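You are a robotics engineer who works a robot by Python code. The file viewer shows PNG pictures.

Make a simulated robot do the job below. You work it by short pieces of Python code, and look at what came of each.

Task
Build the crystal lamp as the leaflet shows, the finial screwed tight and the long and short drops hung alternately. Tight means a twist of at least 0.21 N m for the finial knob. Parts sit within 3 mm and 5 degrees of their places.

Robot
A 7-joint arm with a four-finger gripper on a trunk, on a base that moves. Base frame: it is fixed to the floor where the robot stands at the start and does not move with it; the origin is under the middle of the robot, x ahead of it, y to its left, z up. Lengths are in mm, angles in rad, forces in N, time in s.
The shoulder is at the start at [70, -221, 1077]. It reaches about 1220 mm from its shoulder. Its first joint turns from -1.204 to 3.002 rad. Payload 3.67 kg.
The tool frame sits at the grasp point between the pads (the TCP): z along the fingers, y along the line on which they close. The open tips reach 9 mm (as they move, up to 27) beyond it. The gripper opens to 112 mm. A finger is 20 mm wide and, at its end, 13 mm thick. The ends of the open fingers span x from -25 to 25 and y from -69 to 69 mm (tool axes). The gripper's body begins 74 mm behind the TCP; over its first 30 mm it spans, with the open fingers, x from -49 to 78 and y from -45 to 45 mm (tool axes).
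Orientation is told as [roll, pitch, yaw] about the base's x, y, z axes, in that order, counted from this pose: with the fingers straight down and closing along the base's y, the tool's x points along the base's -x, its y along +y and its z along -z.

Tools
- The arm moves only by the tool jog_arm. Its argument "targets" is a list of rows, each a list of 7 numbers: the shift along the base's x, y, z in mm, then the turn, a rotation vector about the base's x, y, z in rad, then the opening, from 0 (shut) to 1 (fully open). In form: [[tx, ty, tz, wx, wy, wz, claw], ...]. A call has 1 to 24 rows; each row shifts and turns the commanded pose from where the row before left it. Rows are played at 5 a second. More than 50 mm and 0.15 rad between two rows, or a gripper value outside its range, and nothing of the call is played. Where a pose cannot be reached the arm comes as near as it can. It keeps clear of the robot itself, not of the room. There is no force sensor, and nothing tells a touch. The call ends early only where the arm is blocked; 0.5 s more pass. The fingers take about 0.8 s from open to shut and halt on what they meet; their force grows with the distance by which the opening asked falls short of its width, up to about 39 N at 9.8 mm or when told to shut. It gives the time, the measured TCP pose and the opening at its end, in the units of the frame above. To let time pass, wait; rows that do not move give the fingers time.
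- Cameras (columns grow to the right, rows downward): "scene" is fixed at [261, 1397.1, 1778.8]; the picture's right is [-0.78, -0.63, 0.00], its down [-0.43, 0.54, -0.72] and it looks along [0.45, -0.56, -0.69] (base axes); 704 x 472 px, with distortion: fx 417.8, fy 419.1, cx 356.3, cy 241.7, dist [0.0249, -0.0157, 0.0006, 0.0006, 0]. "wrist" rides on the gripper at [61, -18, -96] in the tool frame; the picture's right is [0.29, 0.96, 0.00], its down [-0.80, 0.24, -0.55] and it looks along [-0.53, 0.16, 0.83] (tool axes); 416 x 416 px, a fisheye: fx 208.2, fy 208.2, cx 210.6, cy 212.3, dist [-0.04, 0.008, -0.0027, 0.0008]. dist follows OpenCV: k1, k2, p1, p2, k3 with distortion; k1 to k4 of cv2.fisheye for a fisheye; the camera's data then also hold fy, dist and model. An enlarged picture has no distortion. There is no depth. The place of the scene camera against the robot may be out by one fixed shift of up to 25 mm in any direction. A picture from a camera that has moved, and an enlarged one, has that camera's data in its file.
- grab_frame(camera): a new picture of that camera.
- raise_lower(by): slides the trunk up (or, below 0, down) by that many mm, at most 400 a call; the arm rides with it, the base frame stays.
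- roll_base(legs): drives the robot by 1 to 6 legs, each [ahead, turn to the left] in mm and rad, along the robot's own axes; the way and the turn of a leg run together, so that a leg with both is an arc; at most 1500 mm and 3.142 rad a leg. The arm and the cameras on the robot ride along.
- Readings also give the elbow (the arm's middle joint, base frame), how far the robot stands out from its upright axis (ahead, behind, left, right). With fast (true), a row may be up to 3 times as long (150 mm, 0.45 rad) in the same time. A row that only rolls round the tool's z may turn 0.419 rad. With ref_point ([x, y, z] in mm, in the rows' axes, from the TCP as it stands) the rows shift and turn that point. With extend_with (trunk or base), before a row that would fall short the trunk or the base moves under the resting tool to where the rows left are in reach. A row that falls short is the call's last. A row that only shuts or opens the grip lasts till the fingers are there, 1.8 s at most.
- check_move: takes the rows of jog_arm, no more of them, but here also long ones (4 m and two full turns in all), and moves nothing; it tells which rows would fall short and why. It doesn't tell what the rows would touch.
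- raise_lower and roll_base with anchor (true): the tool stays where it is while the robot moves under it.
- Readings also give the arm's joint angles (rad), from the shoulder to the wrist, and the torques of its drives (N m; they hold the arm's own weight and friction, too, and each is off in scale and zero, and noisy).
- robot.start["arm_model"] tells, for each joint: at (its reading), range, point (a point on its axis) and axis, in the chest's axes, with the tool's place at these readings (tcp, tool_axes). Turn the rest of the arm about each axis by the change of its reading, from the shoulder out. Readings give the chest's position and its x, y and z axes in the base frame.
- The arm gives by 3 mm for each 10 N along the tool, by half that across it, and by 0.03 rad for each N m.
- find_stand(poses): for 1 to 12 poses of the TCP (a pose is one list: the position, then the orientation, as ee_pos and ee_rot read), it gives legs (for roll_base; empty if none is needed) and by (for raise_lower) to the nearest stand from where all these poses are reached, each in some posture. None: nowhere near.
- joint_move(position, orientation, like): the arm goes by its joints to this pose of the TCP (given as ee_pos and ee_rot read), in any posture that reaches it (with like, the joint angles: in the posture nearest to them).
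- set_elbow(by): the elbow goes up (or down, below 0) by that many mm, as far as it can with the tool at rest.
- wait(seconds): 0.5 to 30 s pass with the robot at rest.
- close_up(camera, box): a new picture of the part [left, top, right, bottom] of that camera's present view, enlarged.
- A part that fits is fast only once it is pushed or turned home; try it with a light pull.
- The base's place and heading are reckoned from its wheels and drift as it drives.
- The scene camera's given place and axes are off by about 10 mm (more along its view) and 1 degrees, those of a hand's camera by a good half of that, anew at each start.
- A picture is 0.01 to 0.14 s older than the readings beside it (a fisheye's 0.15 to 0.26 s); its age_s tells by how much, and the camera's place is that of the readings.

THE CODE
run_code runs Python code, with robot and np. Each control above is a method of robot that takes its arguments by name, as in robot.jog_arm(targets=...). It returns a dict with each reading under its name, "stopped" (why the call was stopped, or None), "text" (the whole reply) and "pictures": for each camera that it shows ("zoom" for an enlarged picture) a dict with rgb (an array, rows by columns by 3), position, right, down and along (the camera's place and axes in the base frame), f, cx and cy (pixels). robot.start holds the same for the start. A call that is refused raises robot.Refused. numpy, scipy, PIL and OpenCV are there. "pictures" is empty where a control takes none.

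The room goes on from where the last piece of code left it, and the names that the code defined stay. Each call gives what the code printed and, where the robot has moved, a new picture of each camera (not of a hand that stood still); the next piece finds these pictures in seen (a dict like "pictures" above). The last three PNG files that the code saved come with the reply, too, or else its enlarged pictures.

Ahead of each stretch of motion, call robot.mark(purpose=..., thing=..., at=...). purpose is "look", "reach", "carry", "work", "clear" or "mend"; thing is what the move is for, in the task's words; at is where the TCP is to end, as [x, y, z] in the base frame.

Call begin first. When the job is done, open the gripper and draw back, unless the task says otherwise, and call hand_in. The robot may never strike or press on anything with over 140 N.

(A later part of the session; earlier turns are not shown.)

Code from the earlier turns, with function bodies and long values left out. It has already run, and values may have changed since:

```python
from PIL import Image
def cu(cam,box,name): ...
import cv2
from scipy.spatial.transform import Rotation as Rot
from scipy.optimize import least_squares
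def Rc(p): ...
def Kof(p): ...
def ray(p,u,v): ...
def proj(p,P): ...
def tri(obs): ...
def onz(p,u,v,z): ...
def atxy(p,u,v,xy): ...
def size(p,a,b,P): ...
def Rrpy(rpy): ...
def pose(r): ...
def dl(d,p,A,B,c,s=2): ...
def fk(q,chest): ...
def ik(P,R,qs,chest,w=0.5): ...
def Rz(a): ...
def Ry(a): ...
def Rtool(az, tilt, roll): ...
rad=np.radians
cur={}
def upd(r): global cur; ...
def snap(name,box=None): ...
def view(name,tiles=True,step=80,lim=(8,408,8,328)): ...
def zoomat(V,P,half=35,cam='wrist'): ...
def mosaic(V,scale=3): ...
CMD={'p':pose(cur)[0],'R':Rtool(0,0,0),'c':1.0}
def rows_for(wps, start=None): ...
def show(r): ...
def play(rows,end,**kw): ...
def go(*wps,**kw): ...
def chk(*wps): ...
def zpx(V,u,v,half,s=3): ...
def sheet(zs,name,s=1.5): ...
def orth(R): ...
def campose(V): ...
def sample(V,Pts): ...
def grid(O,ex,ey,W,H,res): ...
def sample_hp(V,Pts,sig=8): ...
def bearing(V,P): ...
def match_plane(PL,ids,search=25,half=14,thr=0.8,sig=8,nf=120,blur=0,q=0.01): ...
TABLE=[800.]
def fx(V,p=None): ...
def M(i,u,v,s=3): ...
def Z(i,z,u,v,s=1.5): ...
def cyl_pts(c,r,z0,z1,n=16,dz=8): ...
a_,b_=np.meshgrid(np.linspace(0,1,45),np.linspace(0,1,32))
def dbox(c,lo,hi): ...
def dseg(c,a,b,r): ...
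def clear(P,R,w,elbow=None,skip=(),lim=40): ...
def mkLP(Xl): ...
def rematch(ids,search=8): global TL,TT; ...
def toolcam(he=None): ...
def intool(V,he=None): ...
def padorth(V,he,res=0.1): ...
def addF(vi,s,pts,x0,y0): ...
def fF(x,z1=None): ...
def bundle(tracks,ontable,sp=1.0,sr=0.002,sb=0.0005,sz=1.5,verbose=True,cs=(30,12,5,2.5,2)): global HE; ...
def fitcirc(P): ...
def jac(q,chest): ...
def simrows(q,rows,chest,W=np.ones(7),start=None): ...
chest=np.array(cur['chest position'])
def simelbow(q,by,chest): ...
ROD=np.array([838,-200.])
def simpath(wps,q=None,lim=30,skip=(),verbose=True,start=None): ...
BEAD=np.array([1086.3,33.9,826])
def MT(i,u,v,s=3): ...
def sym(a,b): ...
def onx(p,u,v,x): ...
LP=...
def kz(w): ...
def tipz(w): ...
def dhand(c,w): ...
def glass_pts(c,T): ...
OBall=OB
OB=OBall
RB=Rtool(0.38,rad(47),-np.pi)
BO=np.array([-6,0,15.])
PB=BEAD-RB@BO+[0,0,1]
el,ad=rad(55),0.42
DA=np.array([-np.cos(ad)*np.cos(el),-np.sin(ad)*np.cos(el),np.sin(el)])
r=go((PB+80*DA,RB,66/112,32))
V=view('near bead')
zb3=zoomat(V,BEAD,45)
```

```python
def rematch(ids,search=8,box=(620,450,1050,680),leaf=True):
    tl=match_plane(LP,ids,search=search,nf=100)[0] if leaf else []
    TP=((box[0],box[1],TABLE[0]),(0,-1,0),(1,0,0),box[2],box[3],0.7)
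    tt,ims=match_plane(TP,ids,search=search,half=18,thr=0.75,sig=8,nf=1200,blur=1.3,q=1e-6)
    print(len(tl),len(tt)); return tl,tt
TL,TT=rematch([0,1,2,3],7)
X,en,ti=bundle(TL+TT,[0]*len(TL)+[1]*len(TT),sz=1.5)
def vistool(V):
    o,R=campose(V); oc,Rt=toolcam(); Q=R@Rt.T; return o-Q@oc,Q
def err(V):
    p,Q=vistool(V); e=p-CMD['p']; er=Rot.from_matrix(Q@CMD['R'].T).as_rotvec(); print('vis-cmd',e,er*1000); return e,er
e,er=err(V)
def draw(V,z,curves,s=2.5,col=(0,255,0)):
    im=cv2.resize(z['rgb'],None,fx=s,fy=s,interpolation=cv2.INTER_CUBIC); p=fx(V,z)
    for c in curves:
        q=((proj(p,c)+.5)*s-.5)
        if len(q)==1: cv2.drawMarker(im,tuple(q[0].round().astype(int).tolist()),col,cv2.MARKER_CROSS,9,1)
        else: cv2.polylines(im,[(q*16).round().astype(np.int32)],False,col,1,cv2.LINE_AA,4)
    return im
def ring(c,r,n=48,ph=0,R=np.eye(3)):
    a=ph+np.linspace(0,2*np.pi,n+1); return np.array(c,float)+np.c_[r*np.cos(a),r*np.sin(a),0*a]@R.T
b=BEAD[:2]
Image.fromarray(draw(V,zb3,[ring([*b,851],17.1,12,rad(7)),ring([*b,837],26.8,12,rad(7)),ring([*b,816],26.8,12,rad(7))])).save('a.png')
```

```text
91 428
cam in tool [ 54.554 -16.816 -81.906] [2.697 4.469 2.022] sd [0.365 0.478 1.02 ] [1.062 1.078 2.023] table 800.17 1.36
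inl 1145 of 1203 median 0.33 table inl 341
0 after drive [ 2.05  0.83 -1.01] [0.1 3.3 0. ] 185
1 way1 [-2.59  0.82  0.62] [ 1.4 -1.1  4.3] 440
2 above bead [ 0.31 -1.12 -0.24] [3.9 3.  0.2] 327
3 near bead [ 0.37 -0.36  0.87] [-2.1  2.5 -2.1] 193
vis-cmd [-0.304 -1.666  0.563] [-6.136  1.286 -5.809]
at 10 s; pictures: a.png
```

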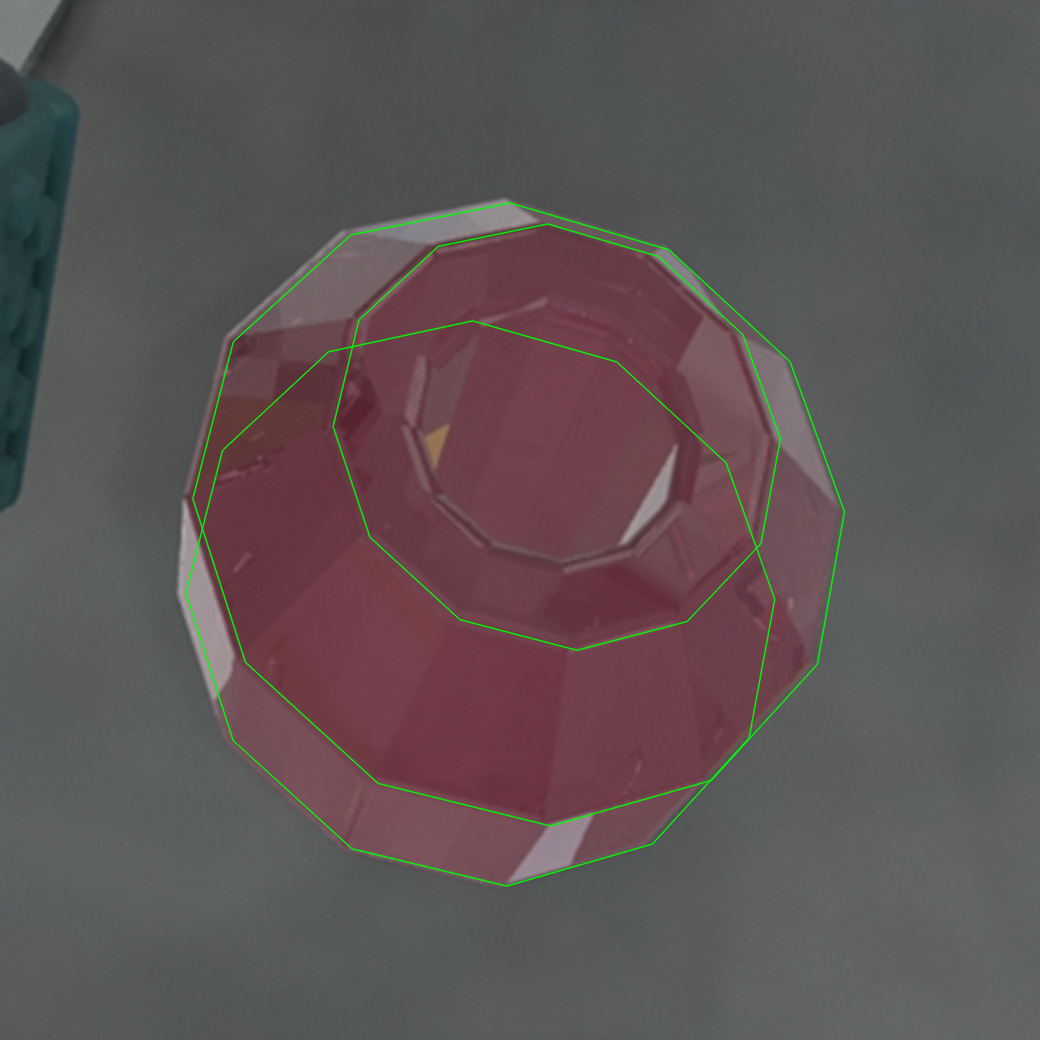

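```python
G=PB+[0.2,1.9,-0.3]
robot.mark(purpose='reach',thing='red bead',at=G.round(1).tolist())
r=go((G+20*DA,RB,None,22),(G,RB,None,10),(G,RB,44/112))
V=view('bead gripped')
zb4=zoomat(V,BEAD,65)
e,er=err(V)
Image.fromarray(draw(V,zb4,[ring([*b,851],17.1,12,rad(7)),ring([*b,837],26.8,12,rad(7))])).save('a.png')
```

```text
6 rows
t 12.0 pos [1079.2   31.5  841.1] rot [0.005, 0.82, -2.754] w 44.1 stopped None
  meas-cmd [-0.912 -1.749 -0.218] [-0.003 -0.001  0.004] q [2.138, 0.208, 0.607, 1.791, 0.681, 0.468, 1.939] elbow [729.6, -307.6, 1328.1] chest [209.9, -0.8, 1076.9]
  tau [54.22, -0.35, 11.34, -5.98, -0.32, 0.9, 0.47]
view 4 bead gripped 18 14.1
vis-cmd [-1.128 -1.451  0.344] [-6.01   0.545  4.687]
at 12 s; pictures: scene, wrist, a.png
```

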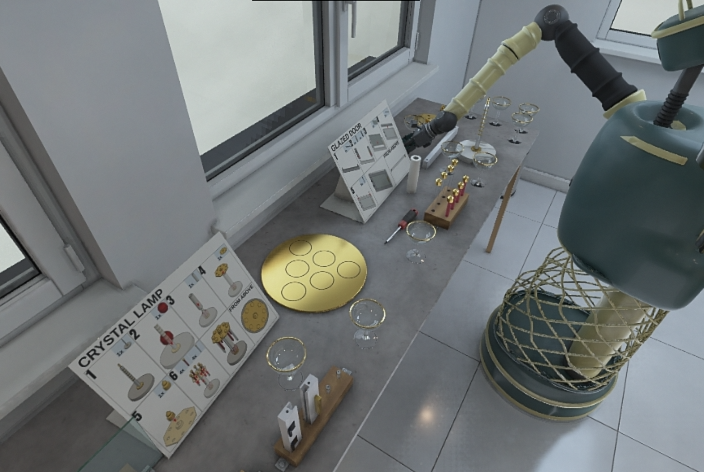

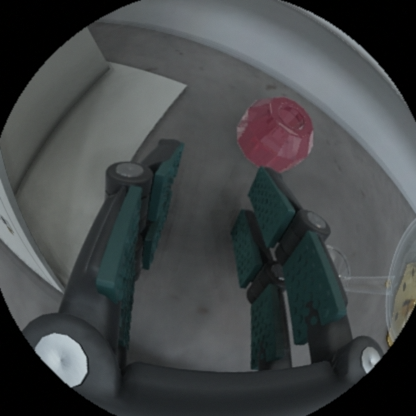

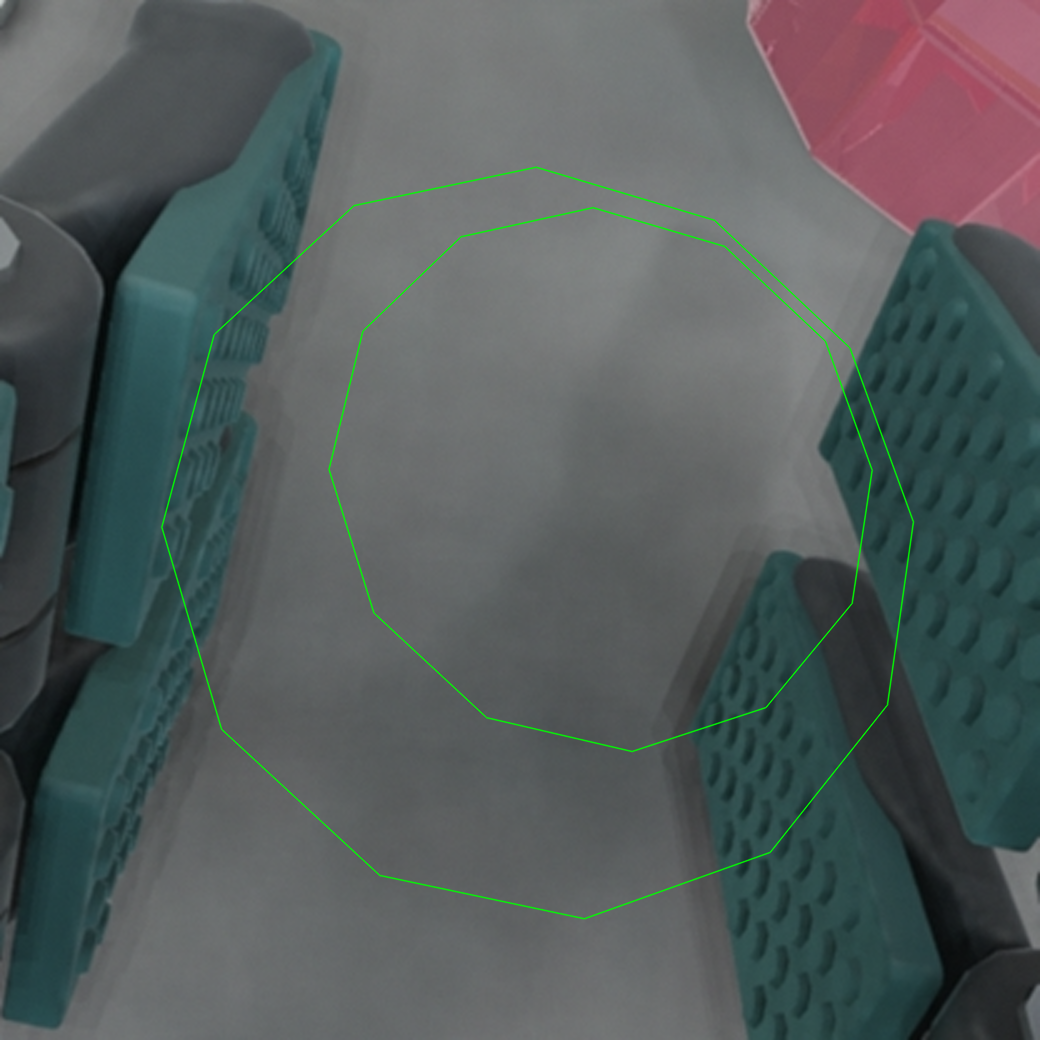

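```python
zb5=zpx(V,825,400,55)
zs5=robot.close_up(camera='scene',box=[385,95,455,150])['pictures']['zoom']
Image.fromarray(zs5['rgb']).save('b.png')
Image.fromarray(cv2.resize(zb5['rgb'],None,fx=2.5,fy=2.5,interpolation=cv2.INTER_CUBIC)).save('c.png')
Image.fromarray(mosaic(V)).save('a.png')
```

```text
at 12 s; pictures: b.png, c.png, a.png
```

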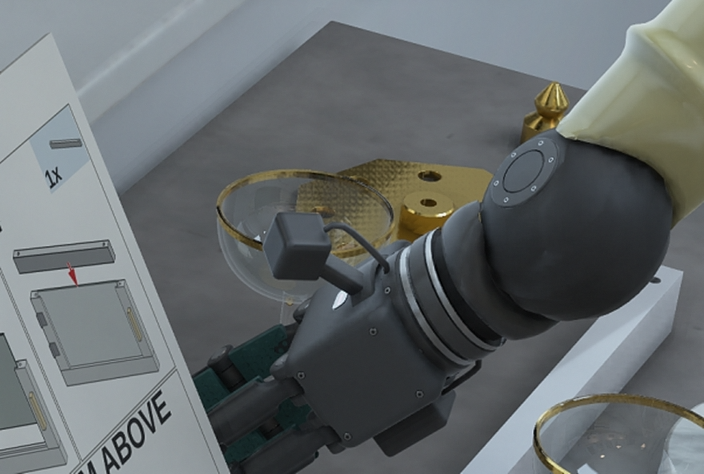

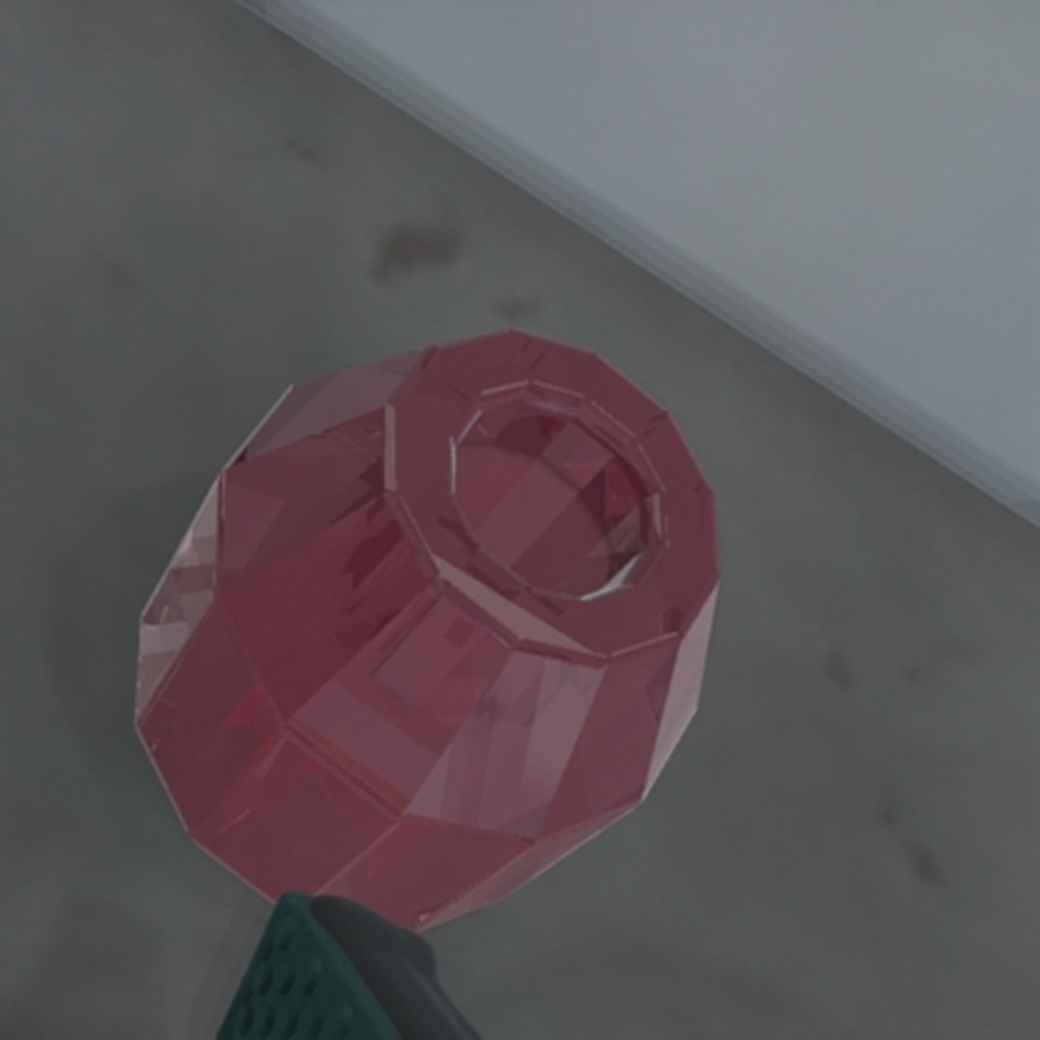

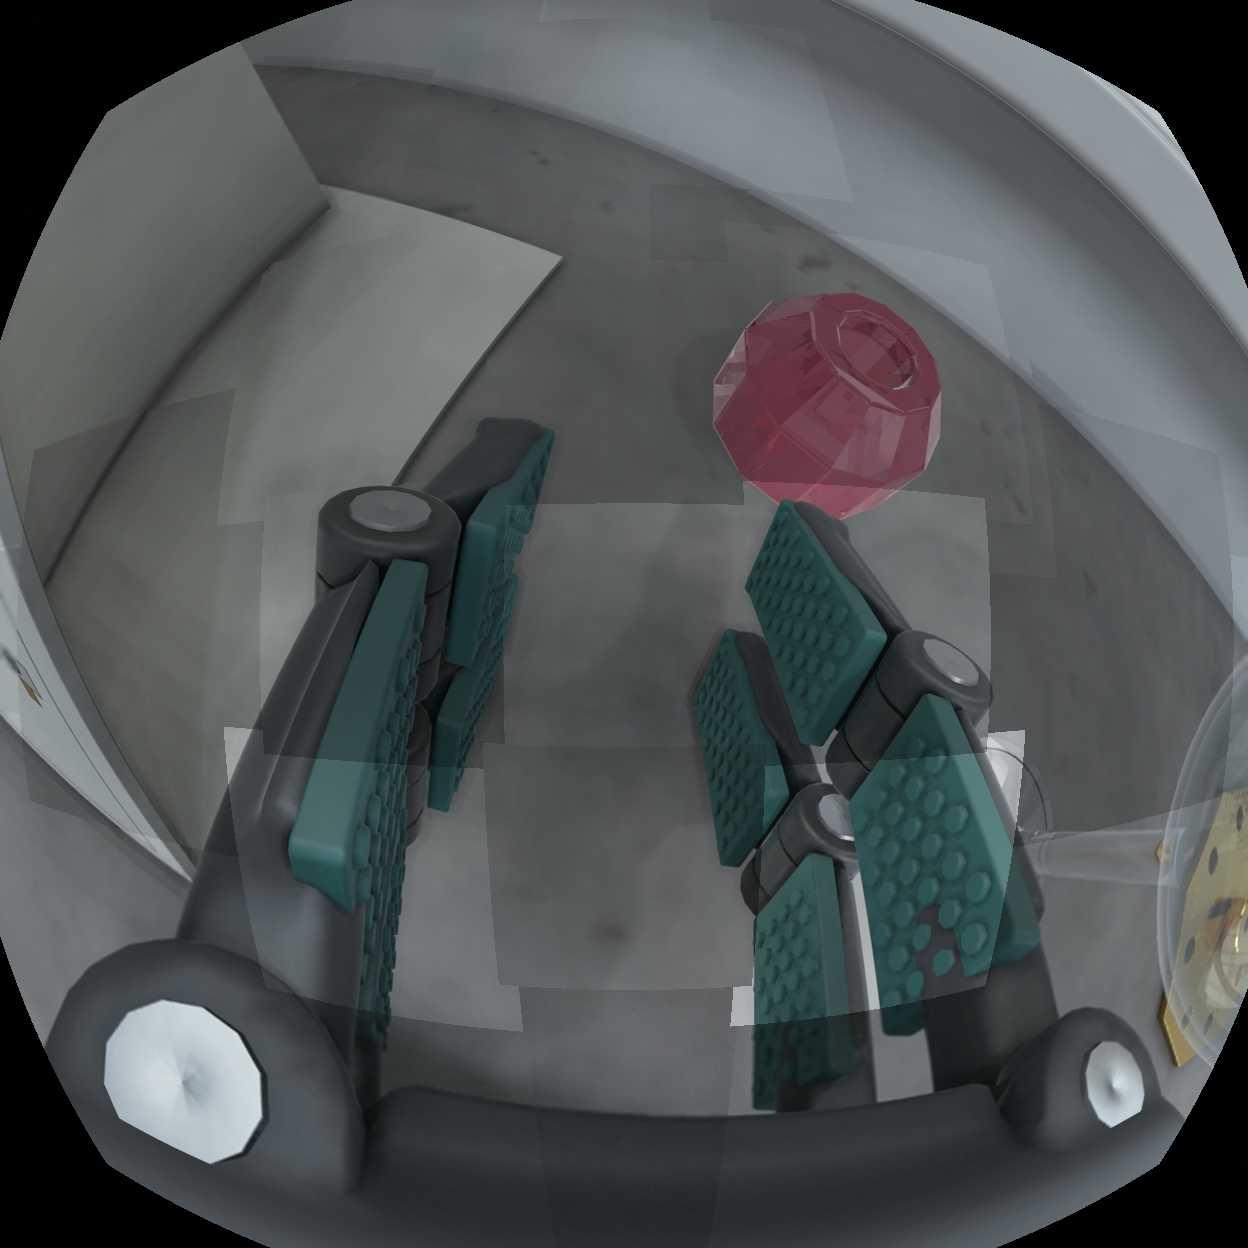

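```python
TL,TT=rematch([0,1,2,3,4],6)
X,en,ti=bundle(TL+TT,[0]*len(TL)+[1]*len(TT),sz=1.5)
e,er=err(V)
tv=[(514,330),(597,353),(667,413),(713,490),(719,578),(680,636),(608,657),(517,643),(440,578),(388,490),(387,405),(436,346)]
for z in (849,851,853):
    Pp=np.array([onz(*Z(4,zb5,u,v,2.5),z) for u,v in tv]); c,rr,rs=fitcirc(Pp); print(z,c,rr,rs.std(),np.mean(np.degrees(np.arctan2(*(Pp[:,:2]-c).T[::-1]))%30).round(1))
Pp=np.array([onz(*Z(4,zb5,u,v,2.5),851) for u,v in tv]); c,rr,rs=fitcirc(Pp); ph=np.angle(np.exp(12j*np.arctan2(*(Pp[:,:2]-c).T[::-1])).mean())/12; print(np.degrees(ph))
Image.fromarray(draw(V,zb5,[ring([*c,851],17.1,12,ph),ring([*c,837],26.9,12,ph),ring([*c,815],26.9,12,ph)])).save('a.png')
print('foot corner',tri([M(2,494,380),M(3,559,296)]),onz(*M(4,563,258),802))
p,Q=vistool(V); print('old bead in tool',(BEAD-p)@Q,'lowest tip corner',p+Q@[-25,26,26])
print('back edge',[onz(*M(4,u,v),800) for u,v in [(260,68),(600,122),(850,255),(1100,485)]])
```

```text
90 493
cam in tool [ 54.498 -16.941 -81.929] [2.995 4.653 1.657] sd [0.271 0.546 1.045] [0.977 0.944 1.797] table 801.25 1.23
inl 1398 of 1470 median 0.42 table inl 404
0 after drive [ 2.17  0.51 -1.21] [-0.4  2.7 -0.1] 182
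1 way1 [-2.56  0.73  0.66] [ 0.6 -1.3  4.1] 463
2 above bead [-0.15 -1.04  0.17] [3.4 3.2 0.3] 363
3 near bead [-0.15 -0.37  1.55] [-2.4  2.7 -2.1] 303
4 bead gripped [ 0.68  0.17 -1.15] [ 1.1 -1.6 -0.2] 87
vis-cmd [-0.193 -1.331 -1.054] [-3.533 -1.827  4.091]
849 [1166.243   25.022] 17.21806518174886 0.21837627728170445 13.7
851 [1163.622   25.354] 16.821886721472982 0.2133515560724926 13.7
853 [1161.      25.685] 16.42570826112954 0.20832683486356754 13.7
13.66357549647181
foot corner (array([1177.816,  112.609,  803.285]), [0.33, 0.33]) [1179.236  113.045  802.   ]
old bead in tool [-5.898  0.496 14.597] lowest tip corner [1091.55     8.421  804.353]
back edge [array([1230.033,  357.219,  800.   ]), array([1266.466,  160.582,  800.   ]), array([1271.385,   44.602,  800.   ]), array([1272.497,  -98.741,  800.   ])]
at 12 s; pictures: a.png
```

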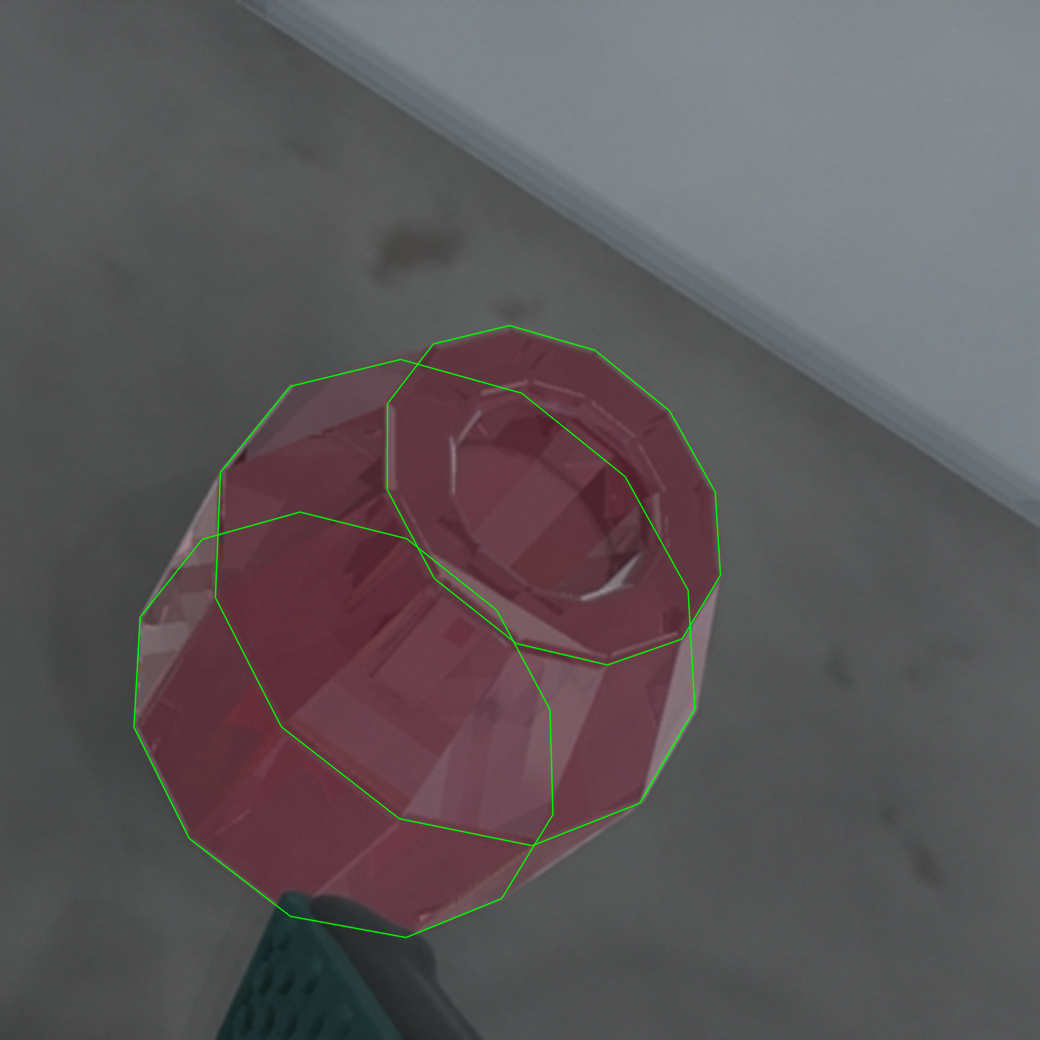

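```python
BEAD=np.array([1164.3,25.3,826.3])
OB['bead']=np.vstack([cyl_pts(BEAD,27,815,837,n=24),cyl_pts(BEAD,17,850,851,n=24)])
for th in (53,55,57):
  for az in (-0.02,0.06):
    BO=np.array([-15,0,6.]); R=Rtool(az,rad(th),-np.pi); P=BEAD-R@BO
    print(th,az,P,'tip corner z',(P+R@[-25,0,26.5])[2])
    q,end=simpath([([1100,27,846],R,68/112,12),(P,R,68/112,12)],lim=28,skip=())
    R2=Rtool(0.5,rad(th),-np.pi); print('   lamp',clear(np.r_[ROD,850]-R2@BO,R2,52,lim=25))
```

```text
53 -0.02 [1168.535   25.215  841.89 ] tip corner z 805.9764369249101
9 rows; end q [2.05 0.09 0.63 1.57 0.87 0.73 2.04] elbow [ 755. -250. 1289.] min margin [0.84 0.5  1.92 0.72 1.99 1.17 0.86] {('g5', 'wrist'): (14.5, [1087.0, 31.0, 843.0]), ('gp', 'palm'): (20.6, [1157.0, 26.0, 843.0]), ('leaflet', 'palm'): (10.6, [1100.0, 27.0, 846.0]), ('bead', 'finger'): (6.9, [1146.0, 26.0, 843.0]), ('g5', 'forearm'): (8.3, [1100.0, 27.0, 846.0]), ('gp', 'link'): (20.6, [1111.0, 27.0, 845.0])}
   lamp [('rod', 'cam', 8.6), ('lampbase', 'finger', 6.2)]
53 0.06 [1168.528   25.554  841.89 ] tip corner z 805.9764369249101
9 rows; end q [2.05 0.12 0.63 1.58 0.81 0.67 2.02] elbow [ 754. -263. 1289.] min margin [0.84 0.52 1.91 0.72 2.06 1.22 0.88] {('g5', 'wrist'): (15.3, [1087.0, 31.0, 843.0]), ('gp', 'palm'): (15.3, [1169.0, 26.0, 842.0]), ('leaflet', 'palm'): (16.6, [1100.0, 27.0, 846.0]), ('bead', 'finger'): (5.2, [1146.0, 26.0, 843.0]), ('g5', 'forearm'): (7.3, [1100.0, 27.0, 846.0]), ('gp', 'link'): (20.2, [1100.0, 27.0, 846.0])}
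   lamp [('rod', 'cam', 8.6), ('lampbase', 'finger', 6.2)]
55 -0.02 [1167.988   25.226  842.029] tip corner z 806.3501626119137
9 rows; end q [2.03 0.11 0.64 1.58 0.81 0.77 2.07] elbow [ 757. -256. 1283.] min margin [0.85 0.51 1.9  0.72 2.06 1.13 0.83] {('g5', 'wrist'): (12.4, [1087.0, 31.0, 843.0]), ('leaflet', 'palm'): (10.3, [1100.0, 27.0, 846.0]), ('bead', 'finger'): (6.9, [1145.0, 26.0, 843.0]), ('g5', 'forearm'): (1.3, [1100.0, 27.0, 846.0]), ('gp', 'link'): (20.6, [1111.0, 27.0, 845.0]), ('gp', 'palm'): (20.6, [1157.0, 26.0, 843.0])}
   lamp [('rod', 'cam', 12.1), ('lampbase', 'finger', 6.6)]
55 0.06 [1167.982   25.521  842.029] tip corner z 806.3501626119137
9 rows; end q [2.03 0.14 0.65 1.59 0.74 0.71 2.06] elbow [ 757. -271. 1282.] min margin [0.85 0.54 1.9  0.72 2.12 1.18 0.86] {('g5', 'wrist'): (13.2, [1087.0, 31.0, 843.0]), ('gp', 'palm'): (15.3, [1168.0, 26.0, 842.0]), ('rod', 'forearm'): (27.1, [1087.0, 31.0, 843.0]), ('leaflet', 'palm'): (16.4, [1100.0, 27.0, 846.0]), ('bead', 'finger'): (5.2, [1145.0, 26.0, 843.0]), ('g5', 'forearm'): (0.4, [1100.0, 27.0, 846.0]), ('gp', 'link'): (20.3, [1100.0, 27.0, 846.0])}
   lamp [('rod', 'cam', 12.1), ('lampbase', 'finger', 6.6)]
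57 -0.02 [1167.437   25.237  842.148] tip corner z 806.7481941027377
10 rows; end q [2.02 0.12 0.66 1.59 0.74 0.8  2.11] elbow [ 760. -262. 1277.] min margin [0.85 0.52 1.89 0.72 2.12 1.09 0.81] {('g5', 'wrist'): (6.1, [1090.0, 30.0, 844.0]), ('rod', 'forearm'): (27.2, [1085.0, 32.0, 842.0]), ('leaflet', 'palm'): (10.1, [1100.0, 27.0, 846.0]), ('bead', 'finger'): (6.9, [1145.0, 26.0, 843.0]), ('g5', 'forearm'): (-5.8, [1100.0, 27.0, 846.0]), ('gp', 'link'): (20.8, [1111.0, 27.0, 845.0]), ('gp', 'palm'): (20.6, [1167.0, 25.0, 842.0])}
   lamp [('rod', 'cam', 15.7), ('lampbase', 'finger', 7.0)]
57 0.06 [1167.432   25.488  842.148] tip corner z 806.7481941027377
9 rows; end q [2.02 0.15 0.66 1.6  0.68 0.75 2.09] elbow [ 759. -278. 1275.] min margin [0.86 0.55 1.88 0.72 2.19 1.14 0.84] {('g5', 'wrist'): (11.1, [1087.0, 31.0, 843.0]), ('gp', 'palm'): (15.3, [1167.0, 25.0, 842.0]), ('rod', 'forearm'): (24.1, [1087.0, 31.0, 843.0]), ('leaflet', 'palm'): (16.2, [1100.0, 27.0, 846.0]), ('bead', 'finger'): (5.2, [1145.0, 26.0, 843.0]), ('g5', 'forearm'): (-6.5, [1100.0, 27.0, 846.0]), ('gp', 'link'): (20.3, [1111.0, 27.0, 845.0])}
   lamp [('rod', 'cam', 15.7), ('lampbase', 'finger', 7.0)]
at 12 s; pictures: none, as the robot has not moved
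```

```python
RB=Rtool(0.0,rad(54),-np.pi); BO=np.array([-15,0,6.]); PB=BEAD-RB@BO
ec=np.array([0.3,1.2,0.6])
wps=[(np.array([1104,28,846])+ec,Rtool(0.12,rad(47),-np.pi),69/112,12),(np.array([1138,25.5,845])+ec,Rtool(0.02,rad(50.5),-np.pi),None,17),(PB+ec,RB,None,11)]
simpath(wps,lim=28); chk(*wps)
robot.mark(purpose='mend',thing='red bead',at=PB.round(1).tolist())
r=go(*wps)
V=view('round bead')
zb6=zoomat(V,BEAD,65)
e,er=err(V); b=BEAD[:2]
Image.fromarray(draw(V,zb6,[ring([*b,851],17.1,12,ph),ring([*b,837],26.8,12,ph)])).save('a.png')
```

```text
9 rows; end q [2.06 0.07 0.59 1.57 0.83 0.7  2.1 ] elbow [ 752. -240. 1297.] min margin [0.82 0.47 1.97 0.74 1.97 1.31 0.9 ] {('g5', 'wrist'): (23.3, [1088.0, 32.0, 843.0]), ('gp', 'palm'): (19.9, [1138.0, 27.0, 846.0]), ('leaflet', 'palm'): (16.3, [1158.0, 27.0, 844.0]), ('bead', 'finger'): (5.9, [1138.0, 27.0, 846.0]), ('g5', 'forearm'): (26.8, [1096.0, 31.0, 845.0]), ('gp', 'link'): (20.3, [1116.0, 28.0, 846.0])}
9 rows every row is in reach
9 rows
t 14.3 pos [1170.7   26.6  841.6] rot [0.009, 0.94, -3.135] w 69.3 stopped None
  meas-cmd [ 2.137  0.1   -0.962] [-0.005  0.002 -0.001] q [2.065, 0.066, 0.588, 1.564, 0.848, 0.698, 2.087] elbow [752.7, -236.0, 1296.3] chest [209.6, 0.3, 1076.7]
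  tau [57.22, 2.09, 9.46, -8.13, -0.6, 1.01, 0.49]
view 5 round bead 18 16.5
vis-cmd [ 1.916  1.092 -1.106] [-4.551  5.129 -0.609]
at 14 s; pictures: scene, wrist, a.png
```

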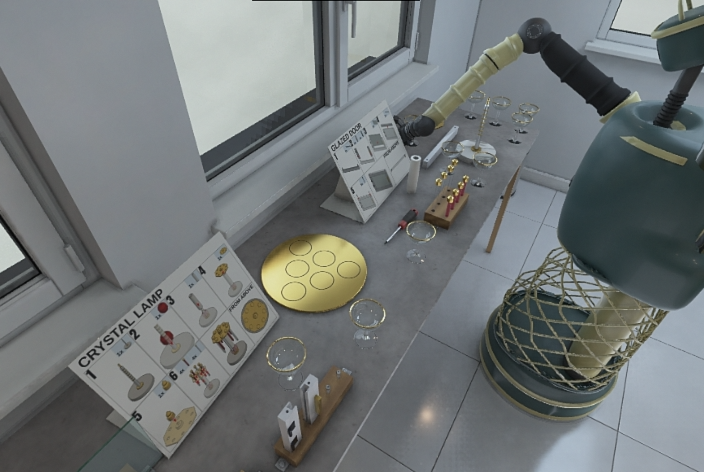

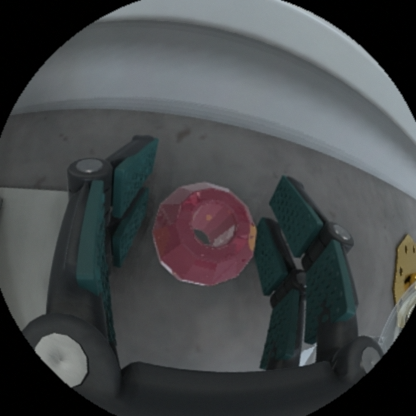

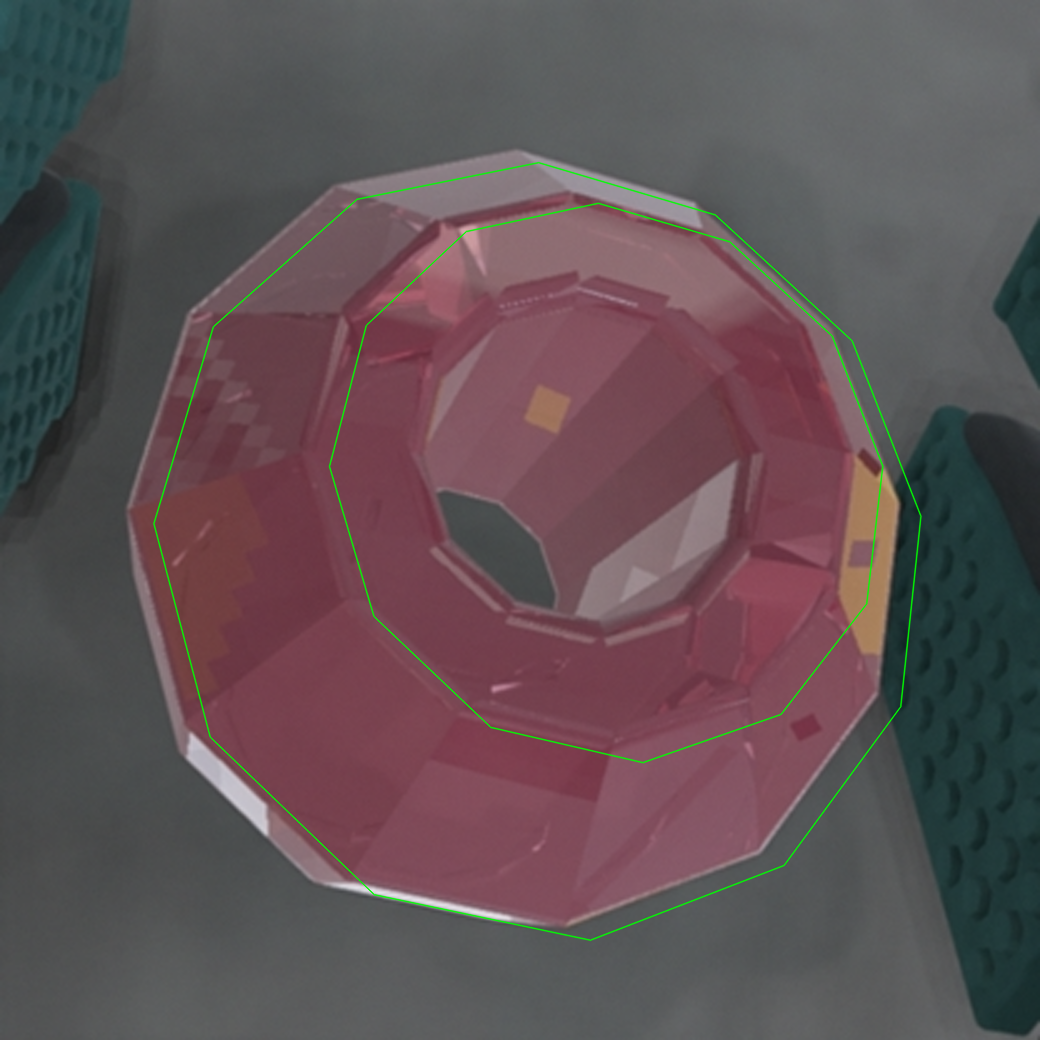

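```python
def fit_rings(p,obs,c0,ax0,free_axis=True):
    # obs: list of (h, r, [(u,v)...]) : points on the ring of radius r at height h along the axis
    ax0=np.array(ax0,float);e1=np.cross(ax0,[0,1,0.]);e1/=np.linalg.norm(e1);e2=np.cross(ax0,e1)
    rays=[(h,r,ray(p,u,v)) for h,r,pts in obs for u,v in pts]
    def f(x):
        a=ax0+x[3]*e1+x[4]*e2;a/=np.linalg.norm(a);res=[]
        for h,r,(o,d) in rays:
            c=x[:3]+h*a;P=o+d*((c-o)@a)/(d@a);res.append((np.linalg.norm(P-c)-r)/0.15)
        return np.r_[res,x[3:5]/(0.2 if free_axis else 1e-4)]
    s=least_squares(f,np.r_[c0,0,0],x_scale=[1,1,1,.02,.02]);x=s.x;a=ax0+x[3]*e1+x[4]*e2
    return x[:3],a/np.linalg.norm(a),np.std(s.fun[:-2])*.15
def sc(pts,s=2.5): return [((u+.5)/s-.5,(v+.5)/s-.5) for u,v in pts]
UPB=RB.T@[0,0,1]
ob=[(11,26.9,sc([(517,150),(697,203),(897,502),(878,692),(760,852),(567,925),(128,510),(189,313),(332,187)])),(25,17.0,sc([(571,194),(704,235),(806,325),(853,452),(835,590),(748,688),(612,745),(462,715),(345,600),(303,455),(343,312),(443,222)]))]
print(fit_rings(fx(intool(V),zb6),ob,BO,UPB,False),fit_rings(fx(intool(V),zb6),ob,BO,UPB),UPB)
robot.mark(purpose='mend',thing='red bead',at=PB.round(1).tolist())
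r=go((None,None,60/112),(None,None,54/112),(None,None,49/112))
V=view('bead light grip',tiles=False)
zb7=zoomat(V,BEAD,65)
Image.fromarray(draw(V,zb7,[])).save('a.png')
```

```text
(array([-16.225,   0.571,   4.908]), array([ 0.809,  0.   , -0.588]), np.float64(0.1714496685870283)) (array([-16.222,   0.629,   5.221]), array([ 0.801, -0.001, -0.599]), np.float64(0.13828188146724535)) [ 0.809  0.    -0.588]
3 rows
t 15.3 pos [1170.5   26.8  842.1] rot [-0.003, 0.947, 3.138] w 51.7 stopped None
  meas-cmd [ 1.937  0.3   -0.462] [ 0.002 -0.005 -0.001] q [2.063, 0.07, 0.592, 1.567, 0.834, 0.703, 2.101] elbow [751.5, -238.0, 1296.1] chest [209.6, 0.2, 1076.8]
  tau [56.64, 2.2, 9.56, -7.19, -0.29, 1.0, 0.42]
view 6 bead light grip 0 0.8
at 15 s; pictures: scene, wrist, a.png
```

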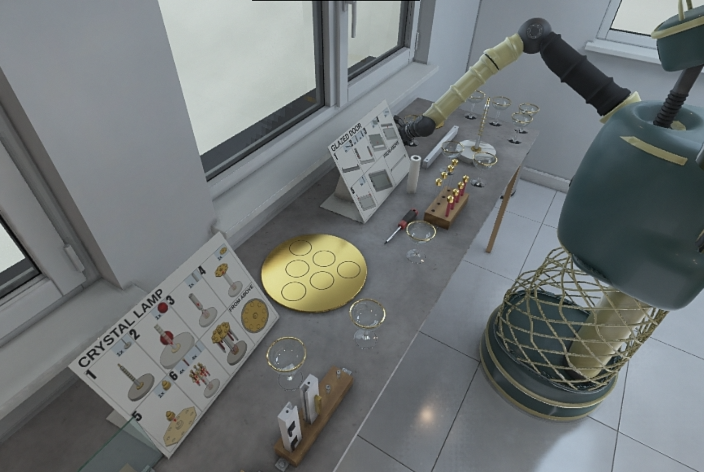

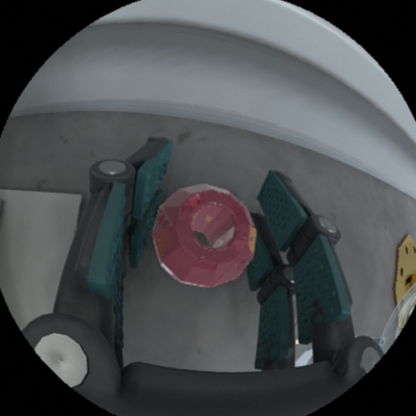

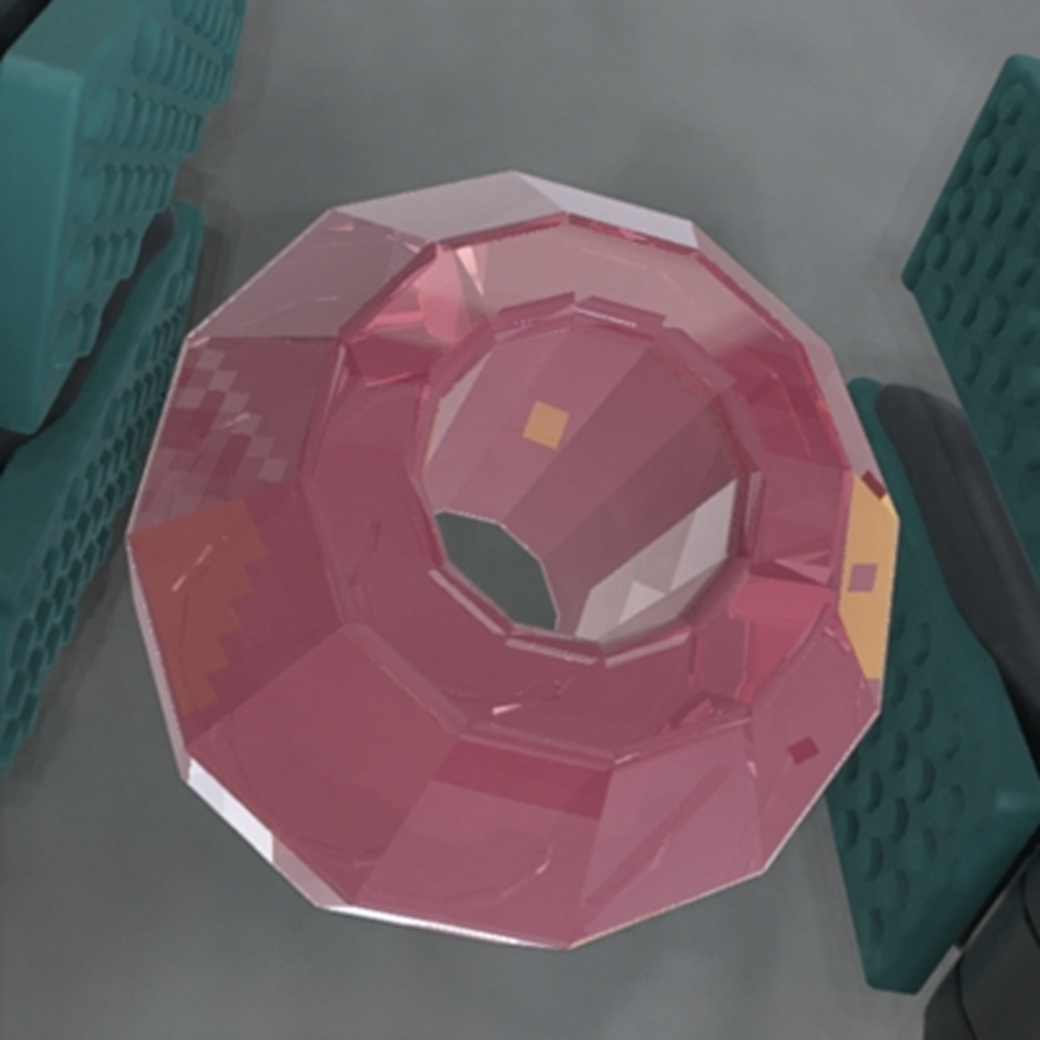

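```python
OB.pop('bead')
BO=np.array([-17,0,4.2])
RL=Rtool(0.5,rad(54),-np.pi)
fw=np.array([np.cos(.5),np.sin(.5),0])
PH=np.r_[ROD,1125]+55*fw-RL@BO
p=CMD['p']
wps=[(p+[-2,0,15],RB,None,15),(p+[-8,-2,50],RB,None,35),(p+[-35,-8,175],RB,None,45),([1060,-25,1105],Rtool(.15,rad(54),-np.pi),None,45),([980,-100,1140],Rtool(.33,rad(54),-np.pi),None,45),(PH+20*fw,RL,None,42),(PH,RL,None,21)]
q,end=simpath(wps,lim=45); chk(*wps)
P2=np.r_[ROD,850]-RL@BO
simpath([(P2+[0,0,255],RL),(P2,RL)],q,start=end,lim=30)
```

```text
17 rows; end q [2.98 0.55 0.26 2.25 1.22 0.12 1.3 ] elbow [ 388. -484. 1514.] min margin [-0.01  0.47  1.95  0.26  1.64  1.31  0.91] {('g5', 'forearm'): (44.8, [1168.0, 27.0, 850.0]), ('gp', 'palm'): (19.2, [1161.0, 25.0, 893.0]), ('leaflet', 'palm'): (16.3, [1168.0, 27.0, 850.0]), ('gp', 'link'): (20.8, [1152.0, 23.0, 934.0]), ('gp', 'finger'): (42.6, [1143.0, 21.0, 976.0]), ('leaflet', 'link'): (33.2, [1143.0, 21.0, 976.0])}
17 rows every row is in reach
8 rows; end q [2.27 1.06 0.55 2.43 0.32 0.62 1.57] elbow [ 509. -665. 1227.] min margin [-0.08  1.01  2.02  0.07  1.68  1.39  1.43] {('rod', 'finger'): (15.6, [844.0, -197.0, 1036.0]), ('rod', 'cam'): (8.0, [844.0, -197.0, 866.0]), ('lampbase', 'finger'): (7.0, [844.0, -197.0, 866.0])}
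at 15 s; pictures: scene, wrist
```

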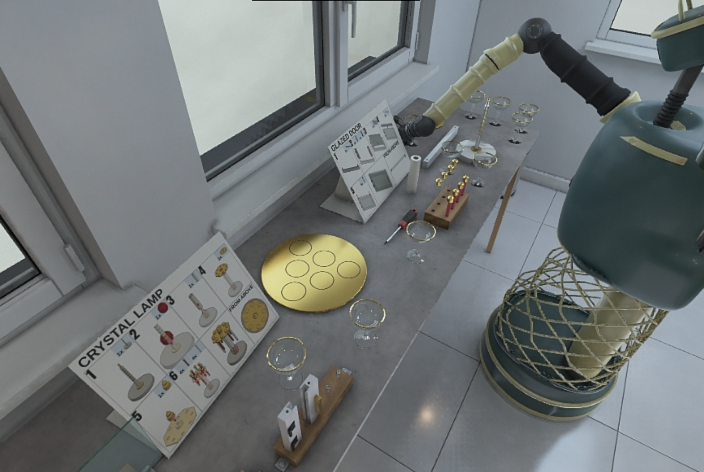

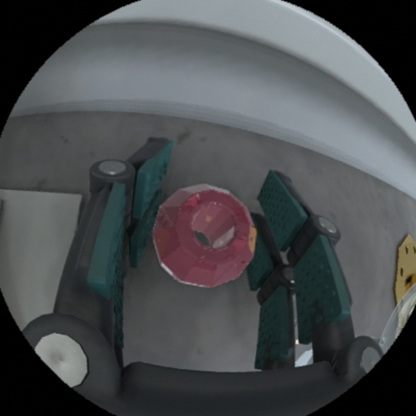

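```python
def simq(wps,q=None,start=None):
    rows,end=rows_for(wps,start); return np.array([o[0] for o in simrows(cur['joint angles'] if q is None else q,rows,np.array(cur['chest position']))])
for az in (0.2,0,-0.3,-0.5):
    RL=Rtool(az,rad(54),-np.pi); fw=np.array([np.cos(az+.2),np.sin(az+.2),0]); PH=np.r_[ROD,1120]+55*fw-RL@BO
    wps=[(p+[-2,0,15],RB,None,15),(p+[-8,-2,50],RB,None,35),(p+[-35,-8,175],RB,None,45),([1060,-40,1100],Rtool(az*.3,rad(54),-np.pi),None,45),([980,-125,1135],Rtool(az*.66,rad(54),-np.pi),None,45),(PH+20*fw,RL,None,42),(PH,RL,None,21)]
    print(az);q,end=simpath(wps,lim=15)
    P2=np.r_[ROD,850]-RL@BO
    w2=[(P2+[0,0,255],RL),(P2,RL)]; simpath(w2,q,start=end,lim=40); print(simq(w2,q,end).round(2)[[1,4,7]])
```

```text
0.2
16 rows; end q [2.91 0.6  0.41 2.29 1.11 0.52 1.61] elbow [ 413. -503. 1495.] min margin [0.06 0.47 1.95 0.22 1.69 1.31 0.91] {}
8 rows; end q [2.31 0.84 0.48 2.47 0.28 0.93 2.  ] elbow [ 568. -597. 1294.] min margin [-0.02  1.04  2.09  0.02  1.78  1.07  1.  ] {('rod', 'finger'): (15.7, [844.0, -199.0, 1036.0]), ('rod', 'cam'): (8.1, [844.0, -199.0, 866.0]), ('lampbase', 'finger'): (6.8, [844.0, -199.0, 866.0])}
[[2.99 0.68 0.36 2.41 1.06 0.56 1.63]
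 [2.66 0.81 0.43 2.48 0.63 0.78 1.86]
 [2.31 0.84 0.48 2.47 0.28 0.93 2.  ]]
0
17 rows; end q [2.9  0.55 0.44 2.29 1.14 0.68 1.76] elbow [ 422. -478. 1508.] min margin [0.07 0.47 1.95 0.22 1.66 1.31 0.91] {}
8 rows; end q [2.33 0.66 0.45 2.48 0.37 1.09 2.25] elbow [ 607. -528. 1342.] min margin [0.   0.98 2.12 0.02 1.75 0.91 0.75] {('rod', 'finger'): (15.5, [845.0, -200.0, 1036.0]), ('rod', 'cam'): (8.1, [845.0, -200.0, 866.0]), ('lampbase', 'finger'): (7.2, [845.0, -200.0, 866.0])}
[[2.96 0.6  0.41 2.42 1.09 0.73 1.81]
 [2.66 0.66 0.44 2.49 0.69 0.92 2.08]
 [2.33 0.66 0.45 2.48 0.37 1.09 2.25]]
-0.3
17 rows; end q [2.88 0.44 0.45 2.26 1.26 0.87 1.94] elbow [ 434. -426. 1531.] min margin [0.09 0.47 1.95 0.25 1.58 1.13 0.91] {}
8 rows; end q [2.37 0.39 0.42 2.45 0.63 1.21 2.57] elbow [ 643. -406. 1401.] min margin [0.03 0.79 2.1  0.05 1.62 0.8  0.43] {('rod', 'finger'): (15.5, [844.0, -202.0, 1036.0]), ('rod', 'cam'): (8.0, [844.0, -202.0, 866.0]), ('lampbase', 'finger'): (6.9, [844.0, -202.0, 866.0])}
[[2.93 0.45 0.46 2.39 1.24 0.91 2.03]
 [2.67 0.43 0.44 2.46 0.9  1.04 2.35]
 [2.37 0.39 0.42 2.45 0.63 1.21 2.57]]
-0.5
17 rows; end q [2.87 0.37 0.45 2.23 1.37 0.99 2.03] elbow [ 443. -392. 1541.] min margin [0.1  0.47 1.95 0.28 1.49 1.02 0.91] {}
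8 rows; end q [2.39 0.24 0.41 2.41 0.85 1.21 2.72] elbow [ 651. -331. 1425.] min margin [0.06 0.64 2.08 0.09 1.49 0.8  0.28] {('rod', 'finger'): (15.6, [844.0, -203.0, 1036.0]), ('rod', 'cam'): (8.2, [844.0, -203.0, 866.0]), ('lampbase', 'finger'): (7.0, [844.0, -203.0, 866.0])}
[[2.91 0.35 0.49 2.35 1.37 1.02 2.13]
 [2.67 0.3  0.45 2.42 1.09 1.08 2.47]
 [2.39 0.24 0.41 2.41 0.85 1.21 2.72]]
at 15 s; pictures: none, as the robot has not moved
```

```python
az=-0.25
RL=Rtool(az,rad(54),-np.pi); fw=np.array([np.cos(az+.25),np.sin(az+.25),0]); PH=np.r_[ROD,1118]+55*fw-RL@BO
wps=[(p+[-1,0,12],RB,None,12),(p+[-8,-2,50],RB,None,40),(p+[-35,-8,175],RB,None,45),([1065,-40,1095],Rtool(az*.3,rad(54),-np.pi),None,45),([985,-130,1130],Rtool(az*.66,rad(54),-np.pi),None,45),(PH+[16,10,0],RL,None,45),(PH,RL,None,21)]
simpath(wps,lim=30)
robot.mark(purpose='carry',thing='red bead',at=PH.round(1).tolist())
r=go(*wps)
V=view('bead by rod')
e,er=err(V)
zb8=zpx(V,615,705,65)
Image.fromarray(mosaic(V)).save('a.png')
```

```text
16 rows; end q [2.88 0.45 0.45 2.27 1.23 0.84 1.92] elbow [ 434. -433. 1528.] min margin [0.09 0.47 1.95 0.24 1.61 1.16 0.91] {('gp', 'palm'): (19.2, [1161.0, 25.0, 893.0]), ('leaflet', 'palm'): (16.3, [1168.0, 27.0, 849.0]), ('gp', 'link'): (20.8, [1152.0, 23.0, 934.0])}
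16 rows
t 19.7 pos [ 901.4 -203.6 1133.9] rot [-0.003, 0.941, 2.892] w 51.7 stopped None
  meas-cmd [ 2.011 -1.969 -0.322] [0.002 0.001 0.003] q [2.845, 0.511, 0.504, 2.272, 1.222, 0.906, 1.888] elbow [447.8, -460.9, 1509.3] chest [211.2, -1.4, 1077.6]
  tau [32.47, -13.26, 9.86, -10.85, -1.09, 0.85, 0.4]
view 7 bead by rod 18 14.9
vis-cmd [ 2.63  -0.823 -1.481] [0.456 0.936 1.702]
at 20 s; pictures: scene, wrist, a.png
```

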